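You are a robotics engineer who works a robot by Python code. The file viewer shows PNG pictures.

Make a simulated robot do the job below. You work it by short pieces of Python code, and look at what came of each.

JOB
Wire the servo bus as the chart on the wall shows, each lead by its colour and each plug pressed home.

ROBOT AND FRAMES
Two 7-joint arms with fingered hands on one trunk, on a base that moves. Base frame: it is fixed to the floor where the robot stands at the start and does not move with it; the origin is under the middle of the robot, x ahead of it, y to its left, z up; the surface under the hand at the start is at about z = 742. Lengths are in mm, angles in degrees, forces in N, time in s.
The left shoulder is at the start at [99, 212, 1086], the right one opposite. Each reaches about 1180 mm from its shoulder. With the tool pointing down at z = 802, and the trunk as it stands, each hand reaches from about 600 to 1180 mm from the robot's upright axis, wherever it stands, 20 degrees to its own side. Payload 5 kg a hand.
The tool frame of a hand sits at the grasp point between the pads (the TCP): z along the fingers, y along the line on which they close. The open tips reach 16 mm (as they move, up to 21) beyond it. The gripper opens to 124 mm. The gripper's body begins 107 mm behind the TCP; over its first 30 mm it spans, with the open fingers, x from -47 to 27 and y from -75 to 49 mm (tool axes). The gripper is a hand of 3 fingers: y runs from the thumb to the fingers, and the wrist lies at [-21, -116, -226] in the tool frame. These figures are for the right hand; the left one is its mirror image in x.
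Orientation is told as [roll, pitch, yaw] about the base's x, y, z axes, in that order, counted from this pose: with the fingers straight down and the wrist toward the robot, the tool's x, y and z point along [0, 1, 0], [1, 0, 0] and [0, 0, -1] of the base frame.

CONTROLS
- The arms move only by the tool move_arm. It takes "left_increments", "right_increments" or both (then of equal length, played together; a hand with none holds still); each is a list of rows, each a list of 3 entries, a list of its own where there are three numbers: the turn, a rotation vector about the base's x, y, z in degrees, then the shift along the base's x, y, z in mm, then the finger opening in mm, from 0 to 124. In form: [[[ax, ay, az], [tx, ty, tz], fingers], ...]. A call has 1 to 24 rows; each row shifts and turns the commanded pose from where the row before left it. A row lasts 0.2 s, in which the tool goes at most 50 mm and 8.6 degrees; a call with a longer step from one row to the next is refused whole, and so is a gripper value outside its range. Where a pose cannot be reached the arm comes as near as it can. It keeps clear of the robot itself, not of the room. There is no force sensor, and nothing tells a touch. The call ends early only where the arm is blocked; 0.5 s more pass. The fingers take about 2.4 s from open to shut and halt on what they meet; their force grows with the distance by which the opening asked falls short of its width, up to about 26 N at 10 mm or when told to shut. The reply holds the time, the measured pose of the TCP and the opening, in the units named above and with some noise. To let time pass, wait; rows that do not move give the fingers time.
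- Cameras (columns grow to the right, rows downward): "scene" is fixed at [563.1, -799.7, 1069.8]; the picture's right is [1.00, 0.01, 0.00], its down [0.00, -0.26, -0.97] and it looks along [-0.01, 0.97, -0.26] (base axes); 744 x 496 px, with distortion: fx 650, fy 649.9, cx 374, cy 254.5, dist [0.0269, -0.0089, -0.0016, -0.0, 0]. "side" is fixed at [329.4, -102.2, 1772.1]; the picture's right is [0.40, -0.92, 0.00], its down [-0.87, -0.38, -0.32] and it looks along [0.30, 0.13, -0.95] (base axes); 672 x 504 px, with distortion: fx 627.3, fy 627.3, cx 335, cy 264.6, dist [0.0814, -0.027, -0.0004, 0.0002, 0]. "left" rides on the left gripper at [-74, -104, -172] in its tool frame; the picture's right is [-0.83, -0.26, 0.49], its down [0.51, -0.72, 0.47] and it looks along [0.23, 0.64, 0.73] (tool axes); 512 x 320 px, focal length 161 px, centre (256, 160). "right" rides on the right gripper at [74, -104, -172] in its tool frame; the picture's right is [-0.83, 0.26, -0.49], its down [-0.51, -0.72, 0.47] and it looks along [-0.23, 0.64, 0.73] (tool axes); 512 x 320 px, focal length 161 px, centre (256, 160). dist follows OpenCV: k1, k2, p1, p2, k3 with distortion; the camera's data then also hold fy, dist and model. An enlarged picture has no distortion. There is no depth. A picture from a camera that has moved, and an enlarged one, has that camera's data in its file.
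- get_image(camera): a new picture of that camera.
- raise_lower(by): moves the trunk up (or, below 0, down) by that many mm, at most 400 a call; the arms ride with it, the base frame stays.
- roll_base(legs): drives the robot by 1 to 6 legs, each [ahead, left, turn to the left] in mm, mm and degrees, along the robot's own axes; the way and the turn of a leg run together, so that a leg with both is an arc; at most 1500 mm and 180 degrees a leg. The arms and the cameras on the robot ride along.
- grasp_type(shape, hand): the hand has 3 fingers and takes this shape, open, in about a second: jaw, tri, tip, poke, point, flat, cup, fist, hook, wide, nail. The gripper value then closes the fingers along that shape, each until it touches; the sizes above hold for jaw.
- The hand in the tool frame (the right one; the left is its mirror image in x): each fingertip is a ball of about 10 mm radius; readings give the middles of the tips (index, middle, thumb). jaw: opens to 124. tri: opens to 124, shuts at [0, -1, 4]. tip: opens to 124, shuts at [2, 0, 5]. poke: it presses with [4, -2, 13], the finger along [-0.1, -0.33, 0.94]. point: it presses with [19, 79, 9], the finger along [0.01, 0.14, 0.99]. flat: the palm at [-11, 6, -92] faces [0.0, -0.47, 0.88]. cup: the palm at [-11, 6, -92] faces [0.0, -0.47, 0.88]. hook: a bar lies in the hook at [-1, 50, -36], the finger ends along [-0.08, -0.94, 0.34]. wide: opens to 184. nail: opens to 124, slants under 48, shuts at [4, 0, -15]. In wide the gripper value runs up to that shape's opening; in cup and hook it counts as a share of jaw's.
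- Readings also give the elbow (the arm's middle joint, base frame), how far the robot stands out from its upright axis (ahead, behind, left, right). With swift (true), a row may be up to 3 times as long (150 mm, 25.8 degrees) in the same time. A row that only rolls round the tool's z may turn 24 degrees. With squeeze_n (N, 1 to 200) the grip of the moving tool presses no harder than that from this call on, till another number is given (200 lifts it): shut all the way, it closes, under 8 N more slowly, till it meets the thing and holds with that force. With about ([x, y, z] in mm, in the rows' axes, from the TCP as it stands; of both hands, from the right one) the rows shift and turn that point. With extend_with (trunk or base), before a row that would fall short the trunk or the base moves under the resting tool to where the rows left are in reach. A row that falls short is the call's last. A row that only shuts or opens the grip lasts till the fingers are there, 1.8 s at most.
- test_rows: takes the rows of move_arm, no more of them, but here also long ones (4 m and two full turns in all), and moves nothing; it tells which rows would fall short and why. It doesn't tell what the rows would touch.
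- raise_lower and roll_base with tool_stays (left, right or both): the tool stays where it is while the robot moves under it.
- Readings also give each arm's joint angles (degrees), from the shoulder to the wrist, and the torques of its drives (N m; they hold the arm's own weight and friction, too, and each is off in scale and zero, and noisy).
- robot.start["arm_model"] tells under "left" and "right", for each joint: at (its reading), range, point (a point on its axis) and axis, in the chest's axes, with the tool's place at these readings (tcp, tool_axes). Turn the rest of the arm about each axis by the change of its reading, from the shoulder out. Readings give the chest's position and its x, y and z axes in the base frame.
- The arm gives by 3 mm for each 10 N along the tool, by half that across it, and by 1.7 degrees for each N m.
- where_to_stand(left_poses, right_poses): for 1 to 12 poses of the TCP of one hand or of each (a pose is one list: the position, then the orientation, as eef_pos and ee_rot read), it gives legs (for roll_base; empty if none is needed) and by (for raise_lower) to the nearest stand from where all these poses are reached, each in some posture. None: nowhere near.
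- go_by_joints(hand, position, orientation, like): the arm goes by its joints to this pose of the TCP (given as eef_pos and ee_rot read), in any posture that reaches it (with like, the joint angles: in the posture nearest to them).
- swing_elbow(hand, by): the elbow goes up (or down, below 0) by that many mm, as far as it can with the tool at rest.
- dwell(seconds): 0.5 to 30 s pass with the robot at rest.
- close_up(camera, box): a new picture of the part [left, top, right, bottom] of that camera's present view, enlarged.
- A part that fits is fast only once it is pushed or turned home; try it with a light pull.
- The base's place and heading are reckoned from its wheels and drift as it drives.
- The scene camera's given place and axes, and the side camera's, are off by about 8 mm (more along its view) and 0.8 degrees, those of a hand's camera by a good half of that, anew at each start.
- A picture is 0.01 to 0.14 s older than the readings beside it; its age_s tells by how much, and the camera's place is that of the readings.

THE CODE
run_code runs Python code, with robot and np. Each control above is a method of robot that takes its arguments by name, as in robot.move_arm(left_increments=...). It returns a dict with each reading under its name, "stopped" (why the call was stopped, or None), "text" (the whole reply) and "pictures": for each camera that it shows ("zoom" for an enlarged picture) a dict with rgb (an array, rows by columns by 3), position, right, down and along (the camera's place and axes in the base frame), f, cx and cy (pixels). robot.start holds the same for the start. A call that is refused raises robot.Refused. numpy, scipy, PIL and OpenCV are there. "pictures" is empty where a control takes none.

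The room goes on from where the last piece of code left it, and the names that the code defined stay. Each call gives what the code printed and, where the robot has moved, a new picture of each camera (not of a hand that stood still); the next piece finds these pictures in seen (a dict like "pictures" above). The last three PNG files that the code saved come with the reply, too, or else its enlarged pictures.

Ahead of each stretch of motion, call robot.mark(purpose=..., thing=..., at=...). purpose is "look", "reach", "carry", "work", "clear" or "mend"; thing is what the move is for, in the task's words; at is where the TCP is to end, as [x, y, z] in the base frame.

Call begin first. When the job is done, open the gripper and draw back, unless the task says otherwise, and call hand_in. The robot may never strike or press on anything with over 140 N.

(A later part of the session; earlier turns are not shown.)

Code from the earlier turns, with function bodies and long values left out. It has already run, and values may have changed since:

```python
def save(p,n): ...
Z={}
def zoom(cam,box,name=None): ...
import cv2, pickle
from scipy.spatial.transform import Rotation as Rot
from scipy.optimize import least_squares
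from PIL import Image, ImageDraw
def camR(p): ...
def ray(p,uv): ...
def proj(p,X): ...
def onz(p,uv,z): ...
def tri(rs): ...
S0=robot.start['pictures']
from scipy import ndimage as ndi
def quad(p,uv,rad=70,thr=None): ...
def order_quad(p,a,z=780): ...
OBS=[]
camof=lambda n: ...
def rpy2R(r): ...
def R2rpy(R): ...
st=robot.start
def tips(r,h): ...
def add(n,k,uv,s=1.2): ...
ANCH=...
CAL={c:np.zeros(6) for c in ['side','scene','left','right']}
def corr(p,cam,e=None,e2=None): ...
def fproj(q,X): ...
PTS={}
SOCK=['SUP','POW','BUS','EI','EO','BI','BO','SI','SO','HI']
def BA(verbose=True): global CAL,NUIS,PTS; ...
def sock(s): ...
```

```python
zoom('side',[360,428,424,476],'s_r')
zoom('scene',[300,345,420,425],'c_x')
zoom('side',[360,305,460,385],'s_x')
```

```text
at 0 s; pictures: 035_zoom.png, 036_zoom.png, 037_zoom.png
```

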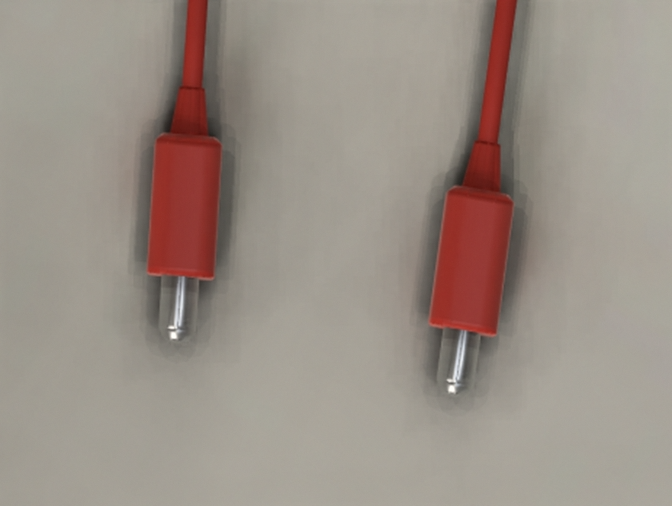

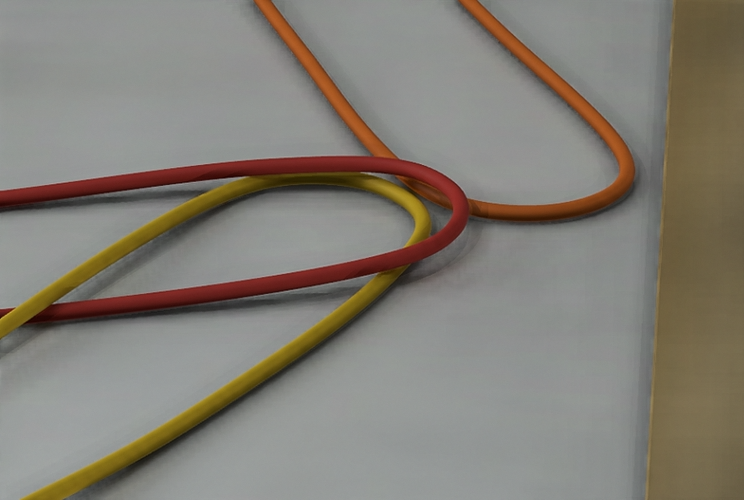

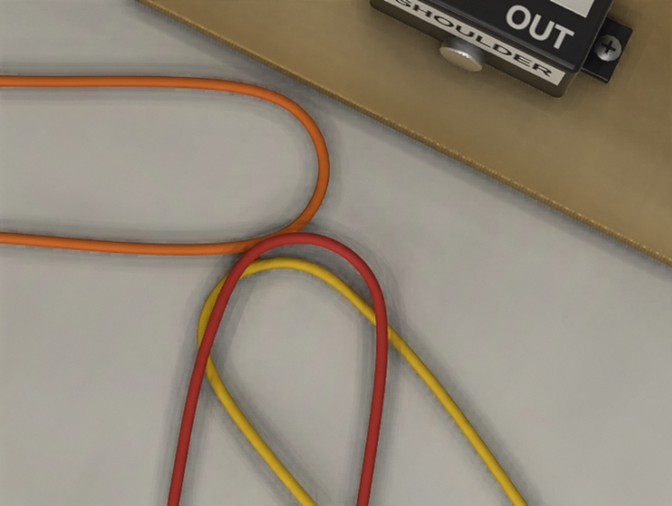

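```python
def C(n): return corr(Z[n],camof(n),None,NUIS.get(id(Z[n])))
def T2(*a):
    return tri([ray(C(a[i]),a[i+1]) for i in range(0,len(a),2)])
# yellow 1: tip top corners at body face, body top corners
pts={'ytipL':T2('c_y',(118,193),'s_y',(217,419)),'ytipR':T2('c_y',(186,222),'s_y',(271,386)),
'yfl':T2('c_y',(76,230),'s_y',(239,453)),'yfr':T2('c_y',(132,254),'s_y',(290,424)),
'ybl':T2('c_y',(254,92),'s_y',(137,308)),'ybr':T2('c_y',(342,128),'s_y',(208,265)),
'yboot':T2('c_y',(362,108),'s_y',(145,243)),
'r1tip':T2('c_r',(111,181),'s_r',(177,343)),'r1boot':T2('c_r',(509,131),'s_r',(192,88)),'r1face':T2('c_r',(212,169),'s_r',(180,277)),'r1back':T2('c_r',(434,140),'s_r',(189,134)),
'r2tip':T2('c_r',(99,384),'s_r',(455,396)),'r2boot':T2('c_r',(522,344),'s_r',(488,143)),'r2face':T2('c_r',(207,375),'s_r',(461,329)),'r2back':T2('c_r',(441,352),'s_r',(481,188))}
for k,v in pts.items(): print(k,v[0],np.round(v[1],2))
```

```text
ytipL [ 431.59 -236.81  746.42] [0.08 0.08]
ytipR [ 439.47 -242.67  746.71] [0.1 0.1]
yfl [ 428.42 -241.79  745.18] [0.14 0.14]
yfr [ 435.31 -247.41  745.96] [0.04 0.04]
ybl [ 441.82 -219.62  748.13] [0.01 0.01]
ybr [ 452.13 -227.35  748.54] [0.01 0.01]
yboot [ 452.   -217.62  745.31] [0.29 0.29]
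r1tip [ 375.8  -136.83  745.72] [0.04 0.04]
r1boot [ 410.5  -124.94  745.58] [0.08 0.08]
r1face [ 384.56 -133.7   745.55] [0.05 0.05]
r1back [ 404.01 -127.11  745.63] [0.08 0.08]
r2tip [ 385.28 -177.28  745.83] [0.02 0.02]
r2boot [ 420.81 -168.48  745.67] [0.03 0.03]
r2face [ 394.32 -174.66  745.5 ] [0.16 0.16]
r2back [ 414.14 -169.97  745.61] [0.22 0.22]
at 0 s; pictures: none, as the robot has not moved
```

```python
import itertools
# plug frame: columns a (toward the tip), w, t ; origin at the body's front face
def rbox(a0,a1,w,t,r):
    P=[]
    for sa,A in((-1,a0),(1,a1)):
        for sw in(-1,1):
            for s3 in(-1,1):
                c=np.array([A-sa*r,sw*(w/2-r),s3*(t/2-r)])
                for d in itertools.product([0,.5,1],repeat=3):
                    d=np.array(d)
                    if d.any(): P.append(c+r*d/np.linalg.norm(d)*[sa,sw,s3])
    return np.array(P)
def cyl(prof,n=24):
    return np.array([[a,r*np.cos(k),r*np.sin(k)] for a,r in prof for k in np.linspace(0,2*np.pi,n,endpoint=False)])
DIM=dict(L=20.7,W=14,T=8,l=7.2,w=10,t=4.4)
def model(kind,D=None):
    D=D or DIM
    if kind=='red':
        return [cyl([(-20.6,4.2),(-19.7,5.1),(0,5.1)]),cyl([(0,2.75),(8.2,2.75),(9.4,1.5)]),cyl([(-27.5,1.8),(-20.6,2.8)])]
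    tip=np.array([[a,sw*(D['w']/2-c),s3*(D['t']/2-c)] for a,c in((0,0),(D['l']-1.0,0),(D['l'],0.7)) for sw in(-1,1) for s3 in(-1,1)])
    return [rbox(-D['L'],0,D['W'],D['T'],1.0),tip,cyl([(-D['L']-7,1.8),(-D['L'],2.8)])]
HUE={'red':0,'orange':11,'yellow':24,'green':64,'blue':110}
def colmask(p,col):
    hsv=cv2.cvtColor(p['rgb'],cv2.COLOR_RGB2HSV).astype(float)
    dh=np.abs((hsv[...,0]-HUE[col]+90)%180-90); tol={'red':7,'orange':6,'yellow':7,'green':20,'blue':12}[col]
    return ((dh<tol)&(hsv[...,1]>(150 if col in('yellow','orange','red') else 110))&(hsv[...,2]>35))
def hull2(uv): 
    return cv2.convexHull(uv.astype(np.float32),returnPoints=False).ravel()
def overlay(q,poses,fn,extra=(),up=1):
    im=cv2.resize(q['rgb'],None,fx=up,fy=up,interpolation=cv2.INTER_CUBIC).copy()
    for kind,o,R in poses:
        for M in model(kind):
            uv=fproj(q,o+M@R.T); h=(uv[hull2(uv)]+.5)*up-.5
            cv2.polylines(im,[np.round(h*16).astype(np.int32)],True,(0,255,255),1,cv2.LINE_AA,4)
    for X in extra:
        uv=(fproj(q,X)[0]+.5)*up-.5; cv2.drawMarker(im,tuple(np.round(uv).astype(int).tolist()),(255,0,255),cv2.MARKER_CROSS,7)
    if fn: Image.fromarray(im).save(fn)
    return im
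def flatR(yaw):
    c,s=np.cos(np.radians(yaw)),np.sin(np.radians(yaw)); return np.array([[c,-s,0],[s,c,0],[0,0,1.]])
def edges(q,col,o,R,soft,rng,D=None,occ=None):
    Ms=model(col,D); uv=fproj(q,o+Ms[0]@R.T); h=hull2(uv); cen=uv[h].mean(0); out=[]
    others=[(lambda u:u[hull2(u)].astype(np.float32))(fproj(q,o+M@R.T)) for M in Ms[1:]]
    for i,j in zip(h,np.roll(h,-1)):
        A,B=uv[i],uv[j]; Ln=np.linalg.norm(B-A)
        if Ln<8: continue
        n=np.array([-(B-A)[1],(B-A)[0]])/Ln; n*=np.sign(n@(A-cen))
        for s in (np.arange(2,Ln-2,3)/Ln):
            P=A+(B-A)*s
            if any(cv2.pointPolygonTest(oo,(float(P[0]),float(P[1])),True)>-3 for oo in others): continue
            if occ is not None and occ(P): continue
            ts=np.arange(-rng,rng+.01,.25); Q=P+np.outer(ts,n); v=ndi.map_coordinates(soft,[Q[:,1],Q[:,0]],order=1,cval=-1)
            if (v<0).any(): continue
            k=np.where((v[:-1]>=.5)&(v[1:]<.5))[0]
            if len(k)==0: continue
            k=k[np.argmin(abs(ts[k]))]; out.append((i,j,s,n,P+n*(ts[k]+.125)))
    return out
def fit_flat(qs,col,o,yaw,freez=False):
    x=np.array([*o,yaw],float); z0=o[2]
    softs=[ndi.gaussian_filter(colmask(q,col).astype(float),.8) for q in qs]; M=model(col)[0]
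    for rng in(14,9,5,3):
        E=[edges(q,col,x[:3],flatR(x[3]),s,rng) for q,s in zip(qs,softs)]
        def f(x):
            r=[]
            for q,e in zip(qs,E):
                uv=fproj(q,x[:3]+M@flatR(x[3]).T); r+=[n@(uv[i]+(uv[j]-uv[i])*s-P) for i,j,s,n,P in e]
            return np.r_[r,(x[2]-z0)*(0.3 if freez else 100)]
        s=least_squares(f,x,loss='soft_l1'); x=s.x
    return x,np.mean(s.fun[:-1]),np.std(s.fun[:-1]),len(s.fun)
def guess(q,face,tail,z):
    A,B=onz(q,face,z),onz(q,tail,z); return A,np.degrees(np.arctan2(*(A-B)[1::-1]))
PL={}
for nm,col,ns,face,tail in [('Y1','yellow',['s_y','c_y'],(245,402),(170,290)),('Y2','yellow',['s_y','c_y'],(450,237),(375,125)),
 ('R1','red',['s_r','c_r'],(180,277),(189,134)),('R2','red',['s_r','c_r'],(461,329),(481,188)),
 ('O1','orange',['s_o','c_o'],(180,215),(253,216)),('O2','orange',['s_o','c_o'],(171,356),(245,359)),
 ('G1','green',['s_bg','c_o'],(216,68),(176,98)),('G2','green',['s_bg','c_o'],(280,133),(241,164)),
 ('B1','blue',['s_bg','c_o'],(369,339),(331,373)),('B2','blue',['s_bg'],(441,405),(403,440))]:
    o,yaw=guess(C(ns[0]),face,tail,745)
    x,m,sd,n=fit_flat([C(k) for k in ns],col,o,yaw,len(ns)>1); PL[nm]=(col,x); print(nm,x,round(m,2),round(sd,2),n)
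ps=lambda ks:[(PL[k][0],PL[k][1][:3],flatR(PL[k][1][3])) for k in ks]
overlay(C('c_y'),ps(['Y1','Y2']),'a.png');overlay(C('s_y'),ps(['Y1','Y2']),'b.png');overlay(C('s_bg'),ps(['G1','G2','B1','B2']),'c.png')
side=corr(S0['side'],'side')
tr={'green':[(213,153),(180,179),(150,202),(137,214),(134,223),(139,230),(150,228),(185,203),(226,169)],'blue':[(246,214),(215,243),(190,265),(186,275),(191,284),(203,283),(235,255),(263,228)],'orange':[(316,316),(360,318),(398,319),(407,325),(407,337),(398,343),(360,342),(315,340)],'red':[(379,437),(383,400),(390,358),(396,346),(406,343),(416,352),(414,390),(407,442)],'yellow':[(444,436),(415,395),(392,368),(391,353),(402,347),(415,354),(440,385),(465,422)]}
for k,v in tr.items():
    P=np.array([onz(side,u,743) for u in v]); print(k,np.linalg.norm(np.diff(P,axis=0),axis=1).sum(),P[len(P)//2])
```

```text
Y1 [ 434.9  -240.14  744.9  -124.53] 0.14 0.76 137
Y2 [ 471.89 -261.86  744.85 -118.66] 0.32 1.43 109
R1 [ 384.   -133.76  745.2  -161.82] 1.08 1.1 165
R2 [ 394.36 -174.81  745.14 -166.25] 0.99 1.11 173
O1 [537.24  70.2  745.01 110.5 ] 1.68 1.15 65
O2 [500.49  55.82 744.9  106.98] 1.43 1.19 61
G1 [776.82 333.53 745.14 -21.11] 1.18 0.88 44
G2 [762.19 298.09 741.49 -20.52] 1.42 0.82 33
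B1 [694.15 225.73 744.77 -19.69] 0.17 0.59 56
B2 [680.91 188.21 745.   -18.73] 1.43 0.6 33
green 401.011084713876 [574.41 408.28 743.  ]
blue 332.85327211734796 [514.4  264.04 743.  ]
orange 332.48395424071043 [ 576.07 -108.87  743.  ]
red 331.67356446155935 [ 566.01 -111.05  743.  ]
yellow 332.5363693726881 [ 557.13 -107.46  743.  ]
at 0 s; pictures: a.png, b.png, c.png
```

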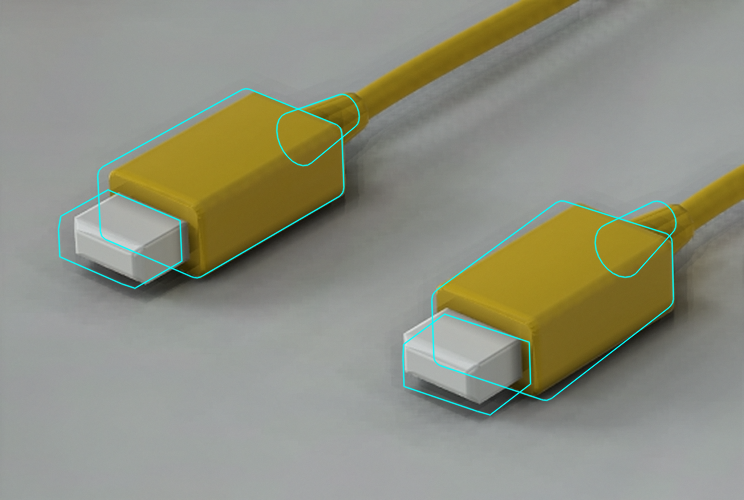

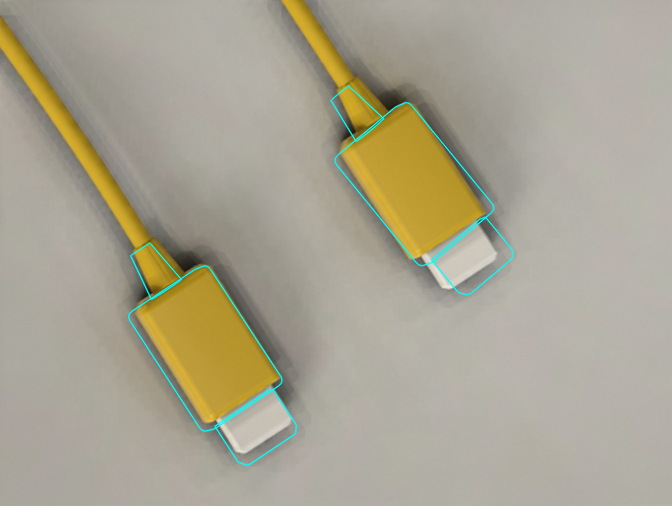

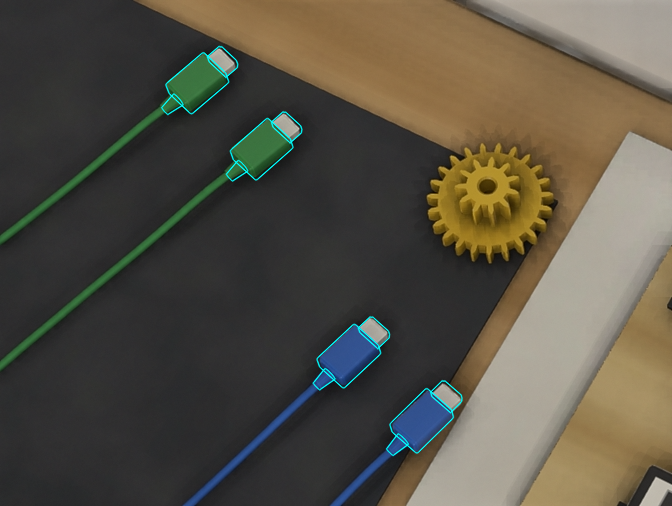

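```python
DIM.update(L=20,W=12.7,T=8,l=6.5,w=9.2,t=4.2)
qs=[C('s_y'),C('c_y')]
softs=[ndi.gaussian_filter(colmask(q,'yellow').astype(float),.8) for q in qs]
x=np.r_[PL['Y1'][1][:3],-124.5,PL['Y2'][1][:3],-124.5,20,12.7,8]
for rng in(14,9,5,3):
    D=dict(DIM,L=x[8],W=x[9],T=x[10])
    E=[[edges(q,'yellow',x[4*k:4*k+3],flatR(x[4*k+3]),s,rng,D) for q,s in zip(qs,softs)] for k in(0,1)]
    def f(x):
        r=[];M=rbox(-x[8],0,x[9],x[10],1.0)
        for k in(0,1):
            for q,e in zip(qs,E[k]):
                uv=fproj(q,x[4*k:4*k+3]+M@flatR(x[4*k+3]).T); r+=[n@(uv[i]+(uv[j]-uv[i])*s-P) for i,j,s,n,P in e]
        return np.array(r)
    s=least_squares(f,x,loss='soft_l1');x=s.x
print(x,s.fun.std())
DIM.update(L=x[8],W=x[9],T=x[10])
PL['Y1']=('yellow',x[:4]);PL['Y2']=('yellow',x[4:8])
for k in['ytipL','ytipR','yfl','yfr','yboot']: print(k,(pts[k][0]-x[:3])@flatR(x[3]))
overlay(C('c_y'),ps(['Y1','Y2']),'a.png');overlay(C('s_y'),ps(['Y1','Y2']),'b.png');overlay(C('c_r'),ps(['R1','R2']),'c.png')
```

```text
[ 435.65 -240.26  744.91 -124.86  471.22 -260.86  744.77 -124.94   20.29   12.59    7.95] 0.5214459511904459
ytipL [-0.51 -5.3   1.51]
ytipR [-0.2   4.51  1.79]
yfl [ 5.39 -5.05  0.27]
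yfr [6.07 3.81 1.04]
yboot [-27.92   0.48   0.4 ]
at 0 s; pictures: a.png, b.png, c.png
```

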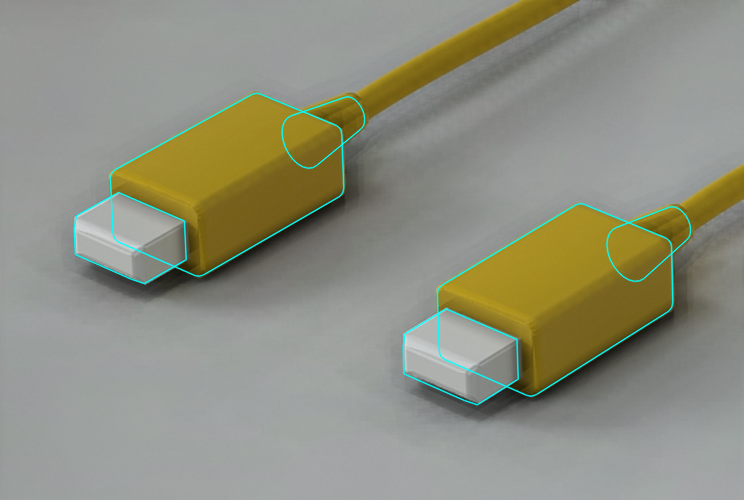

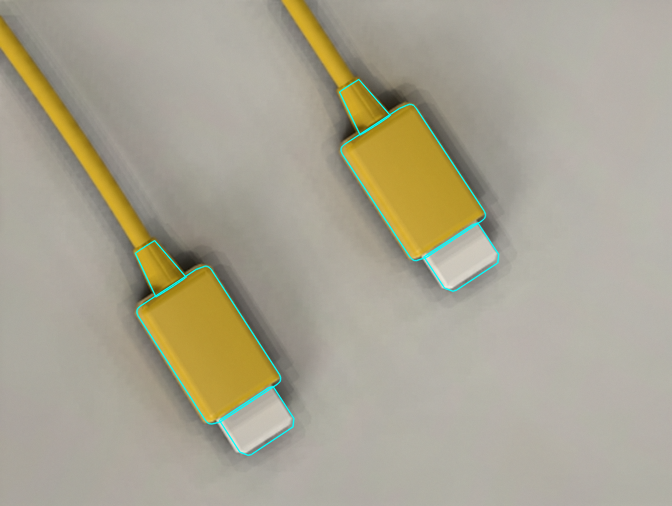

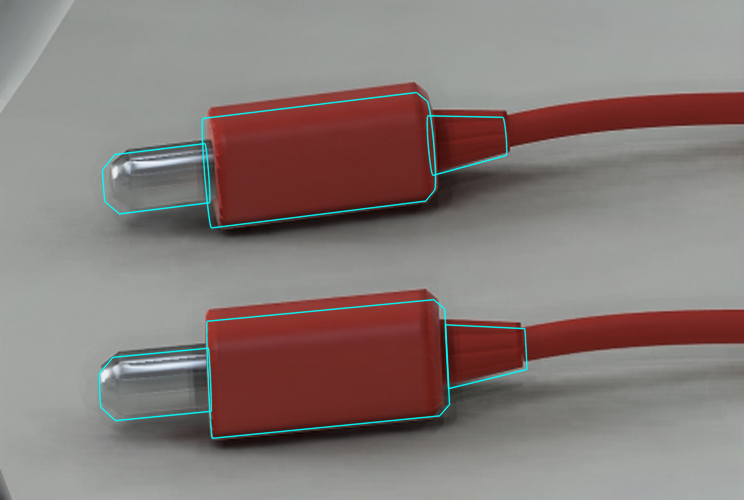

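```python
DIM.update(l=6.3)
_model0=model
def rsq(prof,n=6):
    P=[]
    for a,h,r in prof:
        for k in range(4):
            c=(h-r)*np.array([[1,1],[-1,1],[-1,-1],[1,-1]][k])
            for th in np.linspace(0,np.pi/2,n)+k*np.pi/2: P.append([a,c[0]+r*np.cos(th),c[1]+r*np.sin(th)])
    return np.array(P)
_MC={}
def model(kind,D=None):
    key=(kind=='red',tuple((D or DIM).values()))
    if key not in _MC:
        _MC[key]=[rsq([(-20.3,4.2,2.8),(-19.4,5.05,3.6),(0,5.05,3.6)]),cyl([(0,2.75),(8.0,2.75),(9.2,1.5)]),cyl([(-27.5,1.8),(-20.3,2.8)])] if kind=='red' else _model0(kind,D)
    return _MC[key]
for nm,ns in [('R1',['s_r','c_r']),('R2',['s_r','c_r']),('O1',['s_o','c_o']),('O2',['s_o','c_o']),('G1',['s_bg','c_o','l_A']),('G2',['s_bg','c_o','l_A','r_C']),('B1',['s_bg','c_o','l_A','r_C']),('B2',['s_bg','l_A','r_C'])]:
    col,x=PL[nm]
    x,m,sd,n=fit_flat([C(k) for k in ns],col,[x[0],x[1],745],x[3],True); PL[nm]=(col,x); print(nm,x,round(m,2),round(sd,2),n)
AM=robot.start['arm_model']
def rotax(ax,th):
    K=np.array([[0,-ax[2],ax[1]],[ax[2],0,-ax[0]],[-ax[1],ax[0],0]]); return np.eye(3)+np.sin(th)*K+(1-np.cos(th))*K@K
for h in AM:
    AM[h]['ax']=np.array(AM[h]['axis'])/np.linalg.norm(AM[h]['axis'],axis=1)[:,None]; AM[h]['pt']=np.array(AM[h]['point'])
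def chest(r): return np.array(r['chest position']),np.array(r['chest axes']).T
def FK(h,q,ch):
    m=AM[h]; R=ch[1].copy(); t=ch[0].copy(); P=[];A=[]
    for i in range(7):
        P.append(R@m['pt'][i]+t); A.append(R@m['ax'][i])
        Ri=rotax(m['ax'][i],np.radians(q[i]-m['at'][i])); t=t+R@(m['pt'][i]-Ri@m['pt'][i]); R=R@Ri
    return R@np.array(m['tcp'])+t,R@np.array(m['tool_axes']).T,np.array(P),np.array(A)
for h in AM:
    p,R,P,A=FK(h,st[h+'_joint angles'],chest(st)); print(h,p,R2rpy(R)); print(P); print((P-p)@R)
```

```text
R1 [ 384.1  -133.61  745.57 -161.74] 0.95 1.1 229
R2 [ 394.31 -174.65  745.56 -166.34] 0.69 1.48 247
O1 [537.61  69.93 744.82 111.14] -0.04 0.51 68
O2 [500.07  55.31 744.79 111.15] -0.06 0.48 67
G1 [776.4  333.63 744.65 -23.2 ] 0.46 0.89 62
G2 [760.34 296.46 744.73 -23.63] 0.31 0.4 96
B1 [693.72 225.62 744.9  -19.69] -1.13 0.62 118
B2 [680.34 187.97 745.11 -19.95] -0.57 0.54 106
left [ 700.46  424.96 1000.98] [ 0.05 -0.    0.02]
[[  98.65  127.5  1086.3 ]
 [  98.65  211.3  1086.3 ]
 [ 170.38  308.66 1008.94]
 [ 363.39  536.79  853.61]
 [ 452.57  523.15  968.15]
 [ 584.75  446.14 1226.54]
 [ 617.81  446.2  1182.62]]
[[-297.15 -601.9   -85.61]
 [-213.35 -601.87  -85.53]
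 [-116.1  -530.1    -8.08]
 [ 111.83 -337.02  147.47]
 [  98.25 -247.85   32.92]
 [  21.42 -115.69 -225.53]
 [  21.44  -82.63 -181.61]]
right [ 657.29 -220.38  997.98] [ 0.01  0.08 -0.06]
[[  98.65 -128.4  1086.3 ]
 [  98.65 -212.1  1086.3 ]
 [ 184.64 -311.66 1028.83]
 [ 412.37 -532.28  915.21]
 [ 476.75 -447.6  1014.95]
 [ 541.84 -241.64 1223.6 ]
 [ 574.84 -241.66 1179.62]]
[[  91.38 -558.84  -87.51]
 [   7.68 -558.75  -87.53]
 [ -91.8  -472.58  -30.2 ]
 [-312.19 -244.47   83.04]
 [-227.41 -180.32  -16.76]
 [ -21.34 -115.74 -225.45]
 [ -21.33  -82.68 -181.52]]
at 0 s; pictures: none, as the robot has not moved
```

```python
import time
UP=np.array([0,0,1.])
def unit(v): v=np.array(v,float); return v/np.linalg.norm(v)
def pickR(yaw,s,t):
    a=flatR(yaw)[:,0]; y=s*np.cross(UP,a); z=-np.cos(np.radians(t))*UP+np.sin(np.radians(t))*a
    return np.array([np.cross(y,z),y,z]).T
def insR(s,t,yaw=-3.9):
    y=flatR(yaw)[:,0]; b=s*np.cross(UP,y); z=np.cos(np.radians(t))*b-np.sin(np.radians(t))*UP
    return np.array([np.cross(y,z),y,z]).T
def bFK(h,Q,ch):
    m=AM[h]; n=len(Q); R=np.tile(ch[1],(n,1,1)); t=np.tile(ch[0],(n,1)); P=[];A=[]
    for i in range(7):
        P.append(R@m['pt'][i]+t); A.append(R@m['ax'][i]); ax=m['ax'][i]
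        K=np.array([[0,-ax[2],ax[1]],[ax[2],0,-ax[0]],[-ax[1],ax[0],0]]); th=np.radians(Q[:,i]-m['at'][i])[:,None,None]
        Ri=np.eye(3)+np.sin(th)*K+(1-np.cos(th))*(K@K)
        t=t+np.einsum('nij,nj->ni',R,m['pt'][i]-Ri@m['pt'][i]); R=R@Ri
    return R@np.array(m['tcp'])+t,R@np.array(m['tool_axes']).T,np.stack(P,1),np.stack(A,1)
rg=np.random.default_rng(0)
def IK(h,p,Rt,ch,Q=None,n=60,it=45):
    lim=np.array(AM[h]['range'])
    if Q is None: Q=rg.uniform(lim[:,0],lim[:,1],(n,7))
    Q=np.atleast_2d(np.array(Q,float)).copy()
    for k in range(it):
        x,R,P,A=bFK(h,Q,ch)
        e=np.c_[(p-x)/300,Rot.from_matrix(Rt@R.transpose(0,2,1)).as_rotvec()]
        J=np.concatenate([np.cross(A,x[:,None]-P)/300,A],2).transpose(0,2,1)
        dq=np.einsum('nji,nj->ni',J,np.linalg.solve(J@J.transpose(0,2,1)+1e-3*np.eye(6),e[...,None])[...,0])
        dq*=np.minimum(1,0.5/(abs(dq).max(1,keepdims=True)+1e-9))
        Q=np.clip(Q+np.degrees(dq),lim[:,0],lim[:,1])
    ok=np.linalg.norm(e,axis=1)<3e-3
    return Q[ok],P[ok]
def margin(h,Q):
    lim=np.array(AM[h]['range']); return np.minimum(Q-lim[:,0],lim[:,1]-Q).min(1)
def best(h,p,R,ch,zmin=830):
    Q,P=IK(h,p,R,ch)
    k=(P[:,3,2]>zmin)|(P[:,3,0]<240)
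    if not k.any(): return -1,None,None
    Q,P=Q[k],P[k]; m=margin(h,Q); i=m.argmax(); return m[i],Q[i],P[i,3]
ch0=chest(st)
def grip(k): col,x=PL[k]; return x[:3]-flatR(x[3])[:,0]*11+UP*5
t0=time.time()
for dx in(0,-150):
  ch=(ch0[0]+[dx,0,0],ch0[1]); print('dx',dx)
  for k in['G1','B2','O1','Y1','R1']:
    print(k,[(h[0],s,t,int(best(h,grip(k),pickR(PL[k][1][3],s,t),ch)[0])) for h in AM for s in(1,-1) for t in(35,50)])
  for k in['EI','BO','HI','BUS']:
    print(k,[(h[0],s,t,int(best(h,sock(k)+UP*12,insR(s,t),ch)[0])) for h in AM for s in(1,-1) for t in(35,50)])
print(time.time()-t0)
```

```text
dx 0
G1 [('l', 1, 35, 23), ('l', 1, 50, 21), ('l', -1, 35, 50), ('l', -1, 50, 46), ('r', 1, 35, 21), ('r', 1, 50, 19), ('r', -1, 35, -1), ('r', -1, 50, -1)]
B2 [('l', 1, 35, 10), ('l', 1, 50, 8), ('l', -1, 35, 26), ('l', -1, 50, 22), ('r', 1, 35, 29), ('r', 1, 50, 27), ('r', -1, 35, 3), ('r', -1, 50, 0)]
O1 [('l', 1, 35, 23), ('l', 1, 50, 14), ('l', -1, 35, 0), ('l', -1, 50, 2), ('r', 1, 35, 37), ('r', 1, 50, 37), ('r', -1, 35, 10), ('r', -1, 50, 14)]
Y1 [('l', 1, 35, 13), ('l', 1, 50, 15), ('l', -1, 35, 29), ('l', -1, 50, 31), ('r', 1, 35, 2), ('r', 1, 50, 5), ('r', -1, 35, 24), ('r', -1, 50, 12)]
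R1 [('l', 1, 35, 16), ('l', 1, 50, 22), ('l', -1, 35, 24), ('l', -1, 50, 24), ('r', 1, 35, 10), ('r', 1, 50, 2), ('r', -1, 35, 20), ('r', -1, 50, 28)]
EI [('l', 1, 35, 13), ('l', 1, 50, 19), ('l', -1, 35, 21), ('l', -1, 50, 18), ('r', 1, 35, 18), ('r', 1, 50, 18), ('r', -1, 35, 3), ('r', -1, 50, 13)]
BO [('l', 1, 35, 9), ('l', 1, 50, 20), ('l', -1, 35, 19), ('l', -1, 50, 17), ('r', 1, 35, 15), ('r', 1, 50, 13), ('r', -1, 35, 4), ('r', -1, 50, 11)]
HI [('l', 1, 35, 0), ('l', 1, 50, 9), ('l', -1, 35, 25), ('l', -1, 50, 25), ('r', 1, 35, 19), ('r', 1, 50, 16), ('r', -1, 35, 8), ('r', -1, 50, 15)]
BUS [('l', 1, 35, 8), ('l', 1, 50, 6), ('l', -1, 35, 33), ('l', -1, 50, 32), ('r', 1, 35, 29), ('r', 1, 50, 27), ('r', -1, 35, 5), ('r', -1, 50, 13)]
dx -150
G1 [('l', 1, 35, 38), ('l', 1, 50, 43), ('l', -1, 35, 50), ('l', -1, 50, 60), ('r', 1, 35, 15), ('r', 1, 50, 14), ('r', -1, 35, -1), ('r', -1, 50, -1)]
B2 [('l', 1, 35, 21), ('l', 1, 50, 28), ('l', -1, 35, 50), ('l', -1, 50, 44), ('r', 1, 35, 38), ('r', 1, 50, 37), ('r', -1, 35, 3), ('r', -1, 50, 2)]
O1 [('l', 1, 35, 4), ('l', 1, 50, 0), ('l', -1, 35, 18), ('l', -1, 50, 9), ('r', 1, 35, 25), ('r', 1, 50, 24), ('r', -1, 35, 31), ('r', -1, 50, 34)]
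Y1 [('l', 1, 35, 31), ('l', 1, 50, 34), ('l', -1, 35, 23), ('l', -1, 50, 23), ('r', 1, 35, 8), ('r', 1, 50, 4), ('r', -1, 35, 19), ('r', -1, 50, 11)]
R1 [('l', 1, 35, 36), ('l', 1, 50, 43), ('l', -1, 35, 4), ('l', -1, 50, 11), ('r', 1, 35, 6), ('r', 1, 50, 8), ('r', -1, 35, 28), ('r', -1, 50, 19)]
EI [('l', 1, 35, 19), ('l', 1, 50, 14), ('l', -1, 35, 43), ('l', -1, 50, 40), ('r', 1, 35, 40), ('r', 1, 50, 39), ('r', -1, 35, 11), ('r', -1, 50, 5)]
BO [('l', 1, 35, 13), ('l', 1, 50, 25), ('l', -1, 35, 42), ('l', -1, 50, 40), ('r', 1, 35, 37), ('r', 1, 50, 35), ('r', -1, 35, 17), ('r', -1, 50, 23)]
HI [('l', 1, 35, 3), ('l', 1, 50, 9), ('l', -1, 35, 46), ('l', -1, 50, 46), ('r', 1, 35, 40), ('r', 1, 50, 37), ('r', -1, 35, 13), ('r', -1, 50, 23)]
BUS [('l', 1, 35, 15), ('l', 1, 50, 22), ('l', -1, 35, 56), ('l', -1, 50, 50), ('r', 1, 35, 53), ('r', 1, 50, 51), ('r', -1, 35, 14), ('r', -1, 50, 26)]
14.527107954025269
at 0 s; pictures: none, as the robot has not moved
```

```python
def chp(dx,dz,bow=36.15,dy=0): return (ch0[0]+[dx,dy,dz],Rot.from_euler('y',bow,degrees=True).as_matrix())
for name,ch in [('now',ch0),('up150 same bow',chp(0,150)),('up150 upright',chp(-60,150,15)),('back130',chp(-130,0)),('back130 up100',chp(-150,100,25))]:
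    print(name)
    for h,s in(('left',-1),('left',1),('right',1),('right',-1)):
        print('  ',h,s,[(k,int(best(h,grip(k),pickR(PL[k][1][3],s,42),ch)[0])) for k in['G1','B2','O2','Y1','Y2','R1']],[(k,int(best(h,sock(k)+UP*12,insR(s,42),ch)[0])) for k in['EI','BO','HI','BUS']])
for k in['G1','B2','O2','Y2','R1']:
    Q,P=IK('left',grip(k),pickR(PL[k][1][3],-1,42),ch0,n=200); m=margin('left',Q); print(k)
    for i in np.argsort(-m)[[0,len(m)//8,len(m)//4,len(m)//2]]: print('   ',Q[i].round(0),P[i,3].round(0),P[i,5].round(0))
for k in['EI','BO','HI','BUS']:
    Q,P=IK('left',sock(k)+UP*12,insR(-1,42),ch0,n=200); m=margin('left',Q); print(k)
    for i in np.argsort(-m)[[0,len(m)//8,len(m)//4,len(m)//2]]: print('   ',Q[i].round(0),P[i,3].round(0),P[i,5].round(0))
```

```text
now
   left -1 [('G1', 48), ('B2', 24), ('O2', 10), ('Y1', 28), ('Y2', 25), ('R1', 7)] [('EI', 19), ('BO', 18), ('HI', 24), ('BUS', 32)]
   left 1 [('G1', 22), ('B2', 9), ('O2', 7), ('Y1', 14), ('Y2', 19), ('R1', 19)] [('EI', 13), ('BO', 10), ('HI', 4), ('BUS', 4)]
   right 1 [('G1', 20), ('B2', 28), ('O2', 37), ('Y1', 4), ('Y2', 7), ('R1', 6)] [('EI', 18), ('BO', 14), ('HI', 18), ('BUS', 28)]
   right -1 [('G1', -1), ('B2', 0), ('O2', 7), ('Y1', 19), ('Y2', 15), ('R1', 24)] [('EI', 9), ('BO', 16), ('HI', 11), ('BUS', 11)]
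up150 same bow
   left -1 [('G1', 58), ('B2', 34), ('O2', 9), ('Y1', 29), ('Y2', 26), ('R1', 24)] [('EI', 30), ('BO', 28), ('HI', 34), ('BUS', 42)]
   left 1 [('G1', 33), ('B2', 21), ('O2', 18), ('Y1', 25), ('Y2', 30), ('R1', 30)] [('EI', 14), ('BO', 12), ('HI', 4), ('BUS', 17)]
   right 1 [('G1', 19), ('B2', 37), ('O2', 39), ('Y1', 12), ('Y2', 0), ('R1', 0)] [('EI', 28), ('BO', 25), ('HI', 28), ('BUS', 37)]
   right -1 [('G1', -1), ('B2', 3), ('O2', 19), ('Y1', 24), ('Y2', 22), ('R1', 31)] [('EI', 8), ('BO', 10), ('HI', 13), ('BUS', 18)]
up150 upright
   left -1 [('G1', 62), ('B2', 42), ('O2', 7), ('Y1', 26), ('Y2', 22), ('R1', 22)] [('EI', 38), ('BO', 37), ('HI', 42), ('BUS', 52)]
   left 1 [('G1', 41), ('B2', 28), ('O2', 15), ('Y1', 32), ('Y2', 37), ('R1', 37)] [('EI', 16), ('BO', 17), ('HI', 5), ('BUS', 18)]
   right 1 [('G1', 17), ('B2', 38), ('O2', 36), ('Y1', 10), ('Y2', 10), ('R1', 15)] [('EI', 36), ('BO', 33), ('HI', 35), ('BUS', 46)]
   right -1 [('G1', -1), ('B2', 1), ('O2', 26), ('Y1', 19), ('Y2', 20), ('R1', 31)] [('EI', 13), ('BO', 9), ('HI', 20), ('BUS', 20)]
back130
   left -1 [('G1', 50), ('B2', 44), ('O2', 4), ('Y1', 15), ('Y2', 20), ('R1', 3)] [('EI', 39), ('BO', 37), ('HI', 43), ('BUS', 52)]
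   left 1 [('G1', 37), ('B2', 17), ('O2', 7), ('Y1', 29), ('Y2', 36), ('R1', 36)] [('EI', 21), ('BO', 21), ('HI', 7), ('BUS', 19)]
   right 1 [('G1', 16), ('B2', 38), ('O2', 24), ('Y1', 4), ('Y2', 8), ('R1', 7)] [('EI', 36), ('BO', 33), ('HI', 35), ('BUS', 48)]
   right -1 [('G1', -1), ('B2', 3), ('O2', 24), ('Y1', 15), ('Y2', 9), ('R1', 31)] [('EI', 16), ('BO', 18), ('HI', 19), ('BUS', 22)]
back130 up100
   left -1 [('G1', 56), ('B2', 52), ('O2', 6), ('Y1', 23), ('Y2', 10), ('R1', 11)] [('EI', 48), ('BO', 46), ('HI', 44), ('BUS', 52)]
   left 1 [('G1', 45), ('B2', 33), ('O2', 14), ('Y1', 38), ('Y2', 45), ('R1', 46)] [('EI', 22), ('BO', 20), ('HI', 7), ('BUS', 18)]
   right 1 [('G1', 12), ('B2', 36), ('O2', 23), ('Y1', 11), ('Y2', 11), ('R1', 2)] [('EI', 45), ('BO', 42), ('HI', 44), ('BUS', 58)]
   right -1 [('G1', -1), ('B2', 3), ('O2', 33), ('Y1', 19), ('Y2', 11), ('R1', 31)] [('EI', 13), ('BO', 14), ('HI', 22), ('BUS', 25)]
G1
    [  75.   64.  -41.   95.  115.  -61. -117.] [265. 630. 922.] [688. 497. 932.]
    [  66.   57.  -24.   95.  106.  -69. -114.] [263. 602. 862.] [688. 497. 932.]
    [ 132.   69. -116.   95.  -31.   42.   42.] [ 302.  646. 1090.] [688. 497. 932.]
    [ 146.   65. -136.   95.  -17.   39.   32.] [ 320.  633. 1139.] [688. 497. 932.]
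B2
    [  49.   26.    1.  120. -107.   90.   85.] [229. 421. 675.] [583. 347. 932.]
    [ 128.   70. -113.  120.  117.  -23. -101.] [ 294.  649. 1079.] [583. 347. 932.]
    [-36. 114.  48. 120. -48.  17.  67.] [ 314.  638. 1129.] [583. 347. 932.]
    [  51.    9.   12.  120.   63. -107. -101.] [254. 294. 640.] [583. 347. 932.]
O2
    [ 143.    2. -126.  123.   85. -105.  123.] [ 562.  202. 1209.] [ 445. -123.  932.]
    [  36.  -23.  -36.  123.  -84. -109.   -6.] [124.   5. 654.] [ 445. -123.  932.]
    [ 136.    7. -119.  123.   80. -115.  121.] [ 574.  243. 1147.] [ 445. -123.  932.]
    [ 136.    8. -119.  123. -100.  115.  -59.] [ 574.  243. 1147.] [ 445. -123.  932.]
Y2
    [115.   6. -96.  89. -47.  85.  28.] [569. 224. 993.] [ 650. -207.  932.]
    [ 106.    6.  -84.   89.  123.  -94. -145.] [549. 224. 921.] [ 650. -208.  932.]
    [ 142.   -6. -129.   89.   -9.   70.    0.] [ 560.  137. 1196.] [ 650. -207.  932.]
    [  85.   -1.  -59.   89.  103. -115. -136.] [471. 171. 786.] [ 650. -208.  932.]
R1
    [ 131.    3. -114.  102.  -42.   92.    1.] [ 578.  205. 1115.] [ 559. -198.  933.]
    [ 118.    7. -100.  102.  -51.  103.   12.] [ 572.  238. 1011.] [ 559. -198.  933.]
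    [104.   8. -86. 102. -59. 115.  20.] [543. 244. 909.] [ 559. -198.  933.]
    [104.   8. -86. 102. -59. 115.  20.] [543. 244. 909.] [ 559. -198.  933.]
EI
    [ 127.   64. -113.  124. -143.   18.  -72.] [ 339.  626. 1074.] [562. 274. 924.]
    [  48.   21.   -5.  124. -127.   78. -139.] [226. 382. 656.] [562. 274. 924.]
    [ 61.  52. -33. 124.  59. -49.  62.] [255. 574. 814.] [562. 274. 924.]
    [  51.   -8.   14.  124.   39. -101.   19.] [250. 150. 635.] [562. 274. 924.]
BO
    [  97.   50.  -80.  125. -144.   40.  -78.] [393. 558. 933.] [554. 145. 924.]
    [ 50.  10. -16. 125.  38. -80.  46.] [248. 287. 637.] [554. 145. 924.]
    [ 71.  41. -48. 125.  42. -54.  78.] [334. 506. 790.] [554. 145. 924.]
    [-37. 139.  47. 125.  -1. -28. 163.] [ 470.  504. 1170.] [554. 145. 924.]
HI
    [ 57.   3. -35. 119.  21. -75.  60.] [294. 215. 648.] [542. -28. 924.]
    [ 74.  20. -55. 119.  26. -65.  85.] [396. 345. 734.] [542. -28. 924.]
    [106.  29. -89. 119.  24. -51. 120.] [506. 414. 933.] [542. -28. 924.]
    [ 102.   29.  -86.  119. -156.   52.  -64.] [497. 413. 910.] [542. -28. 924.]
BUS
    [ 61.  11. -22. 111.  39. -73.  48.] [329. 288. 673.] [647. 108. 924.]
    [ 85.  37. -58. 111.  46. -48.  78.] [412. 473. 834.] [647. 108. 924.]
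    [ 122.   41. -105.  111.   33.  -27.  119.] [ 480.  500. 1049.] [647. 108. 924.]
    [ 123.   41. -107.  111. -148.   26.  -60.] [ 482.  498. 1055.] [647. 108. 924.]
at 0 s; pictures: none, as the robot has not moved
```

```python
def P6(p,R): return [round(float(v),2) for v in np.r_[p,R2rpy(R)]]
poses=[P6(grip(k),pickR(PL[k][1][3],-1,42)) for k in['Y2','Y1','O2','O1','G1','B2','R1']]+[P6(sock(k)+UP*13,insR(-1,42)) for k in['EI','BO','HI','BUS']]
r=robot.where_to_stand(left_poses=poses); print(r['text'])
for p in poses: print(p,robot.where_to_stand(left_poses=[p])['text'].replace('\n',' ')[:150])
```

```text
legs: []
by: 0.0
[477.52, -251.85, 749.77, 42.0, 0.0, 145.06] legs: [] by: 0.0
[441.94, -231.23, 749.91, 42.0, 0.0, 145.14] legs: [] by: 0.0
[504.04, 45.05, 749.79, 42.0, 0.0, 21.15] legs: [] by: 0.0
[541.57, 59.67, 749.82, 42.0, 0.0, 21.14] legs: [] by: 0.0
[766.29, 337.96, 749.65, 42.0, 0.0, -113.2] legs: [] by: 0.0
[670.0, 191.73, 750.11, 42.0, 0.0, -109.95] legs: [] by: 0.0
[394.54, -130.16, 750.57, 42.0, -0.0, 108.26] legs: [] by: 0.0
[665.48, 84.51, 790.03, -48.0, 0.0, -3.9] legs: [] by: 0.0
[656.67, -44.18, 790.02, -48.0, 0.0, -3.9] legs: [] by: 0.0
[644.9, -217.28, 790.03, -48.0, 0.0, -3.9] legs: [] by: 0.0
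[750.1, -80.95, 790.16, -48.0, 0.0, -3.9] legs: [] by: 0.0
at 0 s; pictures: scene, side
```

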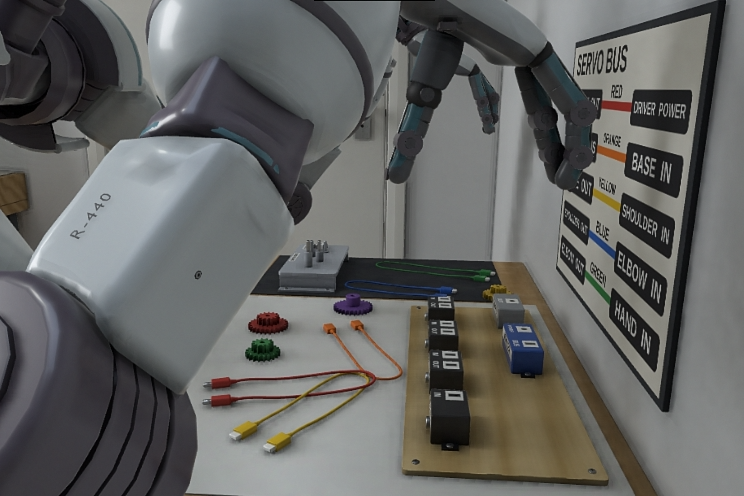

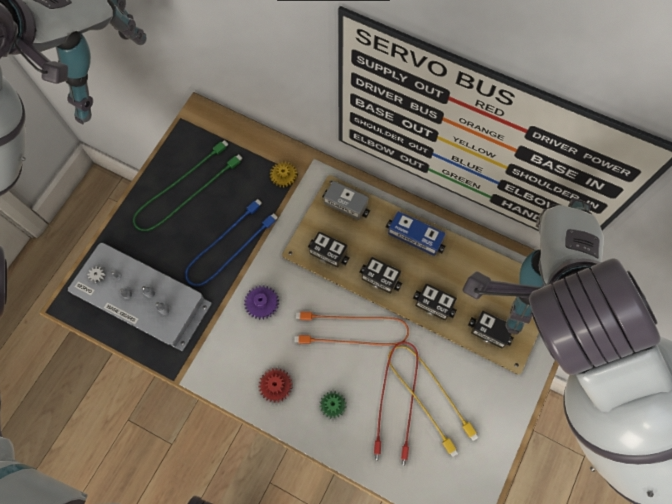

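```python
robot.mark(purpose='reach',thing='yellow lead plug',at=[442,-231,790])
r=robot.raise_lower(by=150,tool_stays='both'); print(r['text'])
r=robot.grasp_type(shape='nail',hand='left'); print(r['text'])
LAST=r
```

```text
t: 2.9
left_eef_pos: [700.7, 424.2, 999.0]
left_ee_rot: [-0.1, 0.0, 0.0]
left_gripper_width: 123.5
left_shape: jaw
left_fingertips: [[-8.4, 71.0, 3.9], [15.9, 71.6, 4.4], [-0.3, -71.5, 2.2]]
left_joint angles: [54.9, 39.9, 3.6, 113.9, 40.7, -100.6, 12.7]
left_joint torques: [27.98, 18.68, 12.51, 5.01, -0.17, 0.65, -0.5]
left_elbow: [269.6, 519.0, 921.2]
right_eef_pos: [657.5, -220.3, 998.0]
right_ee_rot: [-0.1, 0.2, 0.0]
right_gripper_width: 123.7
right_shape: jaw
right_fingertips: [[9.3, 71.2, 4.1], [-16.5, 72.0, 4.5], [-0.2, -72.0, 2.2]]
right_joint angles: [70.1, 48.2, -32.6, 128.0, 43.1, -98.9, 48.7]
right_joint torques: [28.3, 12.71, 12.58, 6.75, -0.91, 0.5, 0.09]
right_elbow: [320.3, -553.8, 1002.8]
trunk travel left (down, up): [-425.0, 138.0]
robot x, y, heading: [-0.2, 1.4, -0.1]
stands out: [796.0, 262.0, 609.0, 649.0]
chest position: [55.5, 0.1, 1239.6]
chest axes: [[0.8839, 0.0, -0.4676], [0.0, 1.0, 0.0001], [0.4676, -0.0001, 0.8839]]
t: 3.8
left_eef_pos: [700.3, 425.2, 1000.6]
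left_ee_rot: [-0.1, -0.1, 0.0]
left_gripper_width: 116.2
left_shape: nail
left_fingertips: [[-1.2, 70.9, 3.3], [12.4, -4.5, -52.7], [-0.3, -71.5, 2.2]]
left_joint angles: [54.9, 39.9, 3.6, 113.9, 40.7, -100.7, 12.7]
left_joint torques: [28.22, 18.39, 12.4, 4.85, -0.11, 0.72, -0.58]
left_elbow: [269.6, 519.0, 921.2]
right_eef_pos: [657.5, -220.0, 998.4]
right_ee_rot: [-0.1, 0.2, 0.0]
right_gripper_width: 123.7
right_shape: jaw
right_fingertips: [[9.3, 71.2, 4.1], [-16.5, 72.0, 4.5], [-0.2, -72.0, 2.2]]
right_joint angles: [70.1, 48.2, -32.6, 128.0, 43.1, -98.9, 48.7]
right_joint torques: [28.42, 11.96, 13.08, 6.67, -0.87, 0.58, 0.08]
right_elbow: [321.3, -553.1, 1004.6]
trunk travel left (down, up): [-425.0, 138.0]
robot x, y, heading: [-0.2, 1.4, -0.1]
stands out: [783.0, 262.0, 609.0, 649.0]
chest position: [55.6, 0.2, 1239.7]
chest axes: [[0.8839, 0.0, -0.4676], [0.0, 1.0, 0.0], [0.4676, 0.0, 0.8839]]
at 4 s; pictures: scene, left, side
```

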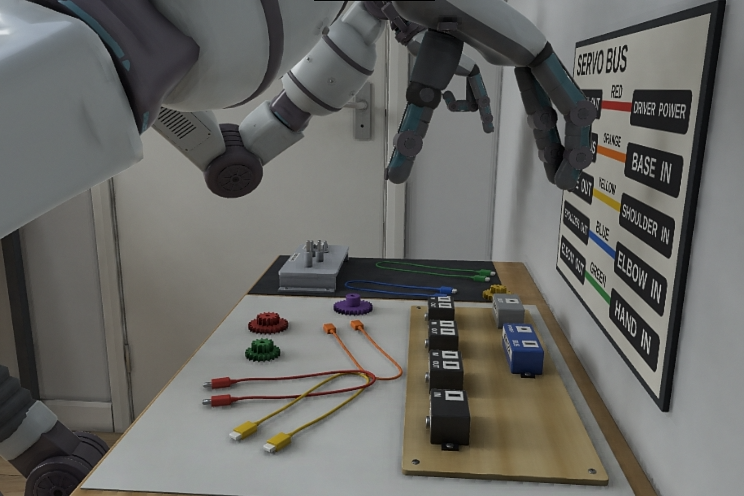

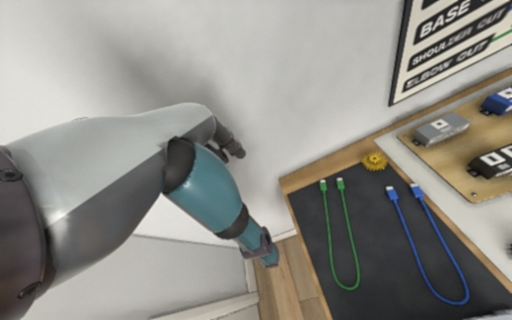

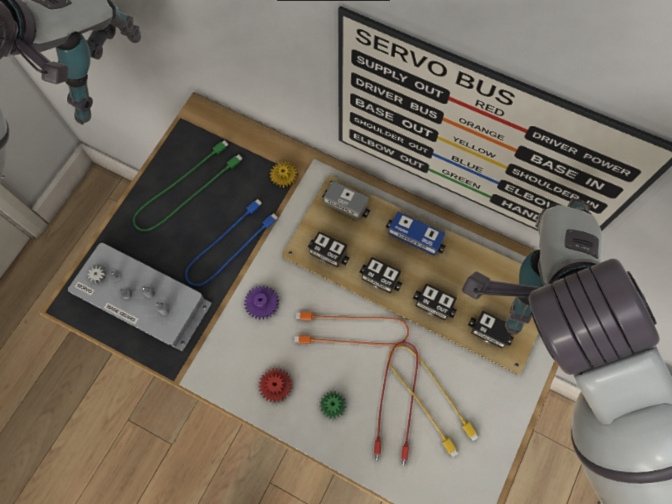

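```python
from scipy.interpolate import PchipInterpolator
CMD={'left':[np.array([700.4,424.9,1000.]),rpy2R([-0.05,-0.03,0]),116.2],'right':[np.array([657.5,-220.2,998.2]),rpy2R([-0.05,.15,0]),123.7]}
def curve(W,step=40,ang=7.5,n=None,ease=True):
    """W: rows of x,y,z,roll,pitch,yaw,grip (angles unwrapped). smooth curve cut in rows"""
    W=np.array(W,float)
    d=np.maximum(np.linalg.norm(np.diff(W[:,:3],axis=0),axis=1)/step,np.linalg.norm(np.diff(W[:,3:6],axis=0),axis=1)/ang)+1e-3
    u=np.r_[0,np.cumsum(d)]; f=PchipInterpolator(u,W); uu=np.linspace(0,u[-1],600); F=f(uu)
    Rs=Rot.from_euler('xyz',F[:,3:6],degrees=True)
    dd=np.maximum(np.linalg.norm(np.diff(F[:,:3],axis=0),axis=1)/step,np.degrees((Rs[1:]*Rs[:-1].inv()).magnitude())/ang)+1e-9
    s=np.r_[0,np.cumsum(dd)]
    if n is None: n=max(1,int(np.ceil(s[-1]+(1.2 if ease and s[-1]>1.5 else 0))))
    w=np.ones(n)
    if ease and n>=3: w[0]=.6; w[-1]=.45
    ss=np.cumsum(w)/w.sum()*s[-1]; G=f(np.interp(ss,s,uu))
    return [(g[:3],rpy2R(g[3:6]),float(g[6])) for g in G]
def torows(h,path,start=None):
    p,R,g=start or CMD[h]; rows=[]
    for q,Rq,gq in path:
        rows.append([np.degrees(Rot.from_matrix(Rq@R.T).as_rotvec()).round(4).tolist(),(q-p).round(3).tolist(),round(float(np.clip(gq,0,124)),2)]); p,R=q,Rq
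    return rows
def cur(h,yawnear=0):
    p,R,g=CMD[h]; e=R2rpy(R); e[2]+=360*np.round((yawnear-e[2])/360); return np.r_[p,e,g]
def show(r,hs=('left',)):
    if r['stopped']: print('STOPPED',r['stopped'])
    for h in hs:
        p=np.array(r[h+'_eef_pos']); R=rpy2R(r[h+'_ee_rot'])
        print(h,'t',r['t'],p,r[h+'_ee_rot'],'err',p-CMD[h][0],np.degrees(Rot.from_matrix(R@CMD[h][1].T).as_rotvec()),'w',r[h+'_gripper_width'],r[h+'_fingertips'])
        print('   q',r[h+'_joint angles'],'elbow',r[h+'_elbow'],'tq',r[h+'_joint torques'])
def go(left=None,right=None,quiet=False,**kw):
    global LAST
    paths={h:p for h,p in(('left',left),('right',right)) if p}
    n=max(len(p) for p in paths.values())
    for h in paths: paths[h]=list(paths[h])+[paths[h][-1]]*(n-len(paths[h]))
    for i in range(0,n,24):
        args={h+'_increments':torows(h,p[i:i+24]) for h,p in paths.items()}
        r=robot.move_arm(**args,**kw); LAST=r
        for h,p in paths.items(): CMD[h]=list(p[i:i+24][-1])
        if not quiet: show(r,paths)
        extra=[l for l in r['text'].split('\n') if l.split(':')[0] not in r]
        if extra: print(extra)
        if r['stopped']: print('STOPPED',r['stopped']); break
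    return r
def test(h,path,start=None):
    k=int(np.ceil(len(path)/24)); pp=path[::-1][::k][::-1]
    return robot.test_rows(**{h+'_increments':torows(h,pp,start)})['text']
def follow(h,path,q0,ch,every=3):
    lim=np.array(AM[h]['range']); q=np.array(q0,float); mid=lim.mean(1); half=(lim[:,1]-lim[:,0])/2
    for i,(p,R,g) in enumerate(path):
        Q,P=IK(h,p,R,ch,Q=q+rg.normal(0,3,(24,7)),it=14)
        if len(Q)==0: print(i,'no IK'); return None
        c=(((Q-mid)/half)**8).sum(1)+2e-4*((Q-q)**2).sum(1); j=c.argmin(); q=Q[j]
        if i%every==0 or i==len(path)-1: print(i,p.round(0),q.round(0),'elb',P[j,3].round(0),'wr',P[j,5].round(0))
    return q
TILT=42
x=PL['Y1'][1]; a=flatR(x[3])[:,0]
pre=x[:3]-a*13+UP*45+pickR(x[3],-1,TILT)[:,2]*15
pathL=curve([cur('left'),[590,130,915,15,0,-95,60],[500,-130,850,35,0,-185,30],[*pre,TILT,0,x[3]-90,24]],step=45,ang=8)
pathR=curve([cur('right'),[520,-450,1060,0,-15,5,123.7]],step=35)
print(len(pathL),len(pathR),pre)
follow('left',pathL,LAST['left_joint angles'],chest(LAST))
print(test('left',pathL)); print(test('right',pathR))
r=robot.close_up(camera='left',box=[200,100,300,200]); print(r.keys())
```

```text
29 10 [ 437.34 -237.83  778.77]
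0 [695. 410. 995.] [ 54.  43.   1. 115.  45. -97.  13.] elb [259. 541. 934.] wr [ 581.  439. 1221.]
3 [666. 336. 973.] [ 54.  53. -11. 119.  60. -85.   4.] elb [234. 588. 980.] wr [ 567.  396. 1200.]
6 [639. 264. 952.] [ 59.  58. -24. 122.  70. -76. -10.] elb [ 239.  608. 1016.] wr [ 560.  349. 1179.]
9 [613. 193. 932.] [ 64.  56. -34. 124.  77. -72. -28.] elb [ 264.  598. 1018.] wr [ 559.  298. 1158.]
12 [588. 124. 913.] [ 69.  52. -44. 123.  83. -71. -47.] elb [ 298.  576. 1013.] wr [ 563.  243. 1136.]
15 [566.  58. 898.] [ 74.  47. -52. 121.  90. -72. -66.] elb [ 338.  545. 1009.] wr [ 575.  187. 1118.]
18 [546.  -5. 885.] [ 79.  41. -60. 117.  98. -74. -87.] elb [ 382.  504. 1008.] wr [ 593.  126. 1099.]
21 [524. -70. 870.] [  84.   34.  -68.  111.  105.  -78. -107.] elb [ 427.  448. 1009.] wr [ 613.   51. 1075.]
24 [ 494. -142.  845.] [  88.   23.  -76.  101.  112.  -84. -127.] elb [ 470.  368. 1011.] wr [ 626.  -46. 1040.]
27 [ 445. -225.  788.] [  88.    9.  -85.   88.  114.  -91. -148.] elb [490. 253. 997.] wr [ 613. -172.  972.]
28 [ 437. -238.  779.] [  88.    7.  -87.   86.  114.  -92. -151.] elb [492. 232. 997.] wr [ 609. -193.  961.]
left hand would fall short: row 15 (row 15: the arm would meet the other arm; short by 10.0 mm and 2.0 degrees; the last pose is in reach with the trunk moved by 50.0 mm; with extend_with the robot looks for a place from which the rows are in reach)
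left fingertips at the last pose, as now bent (base frame): [[379.0, -198.0, 776.0], [458.0, -216.0, 830.0], [496.0, -280.0, 778.0]]
every row is in reach
right fingertips at the last pose, as now bent (base frame): [[589.0, -435.0, 1074.0], [592.0, -460.0, 1074.0], [451.0, -456.0, 1039.0]]
dict_keys(['stopped', 'text', '3.20 times; it has an f, cx and cy of its own', 'pictures'])
at 6 s; pictures: scene, side, 056_zoom.png
```

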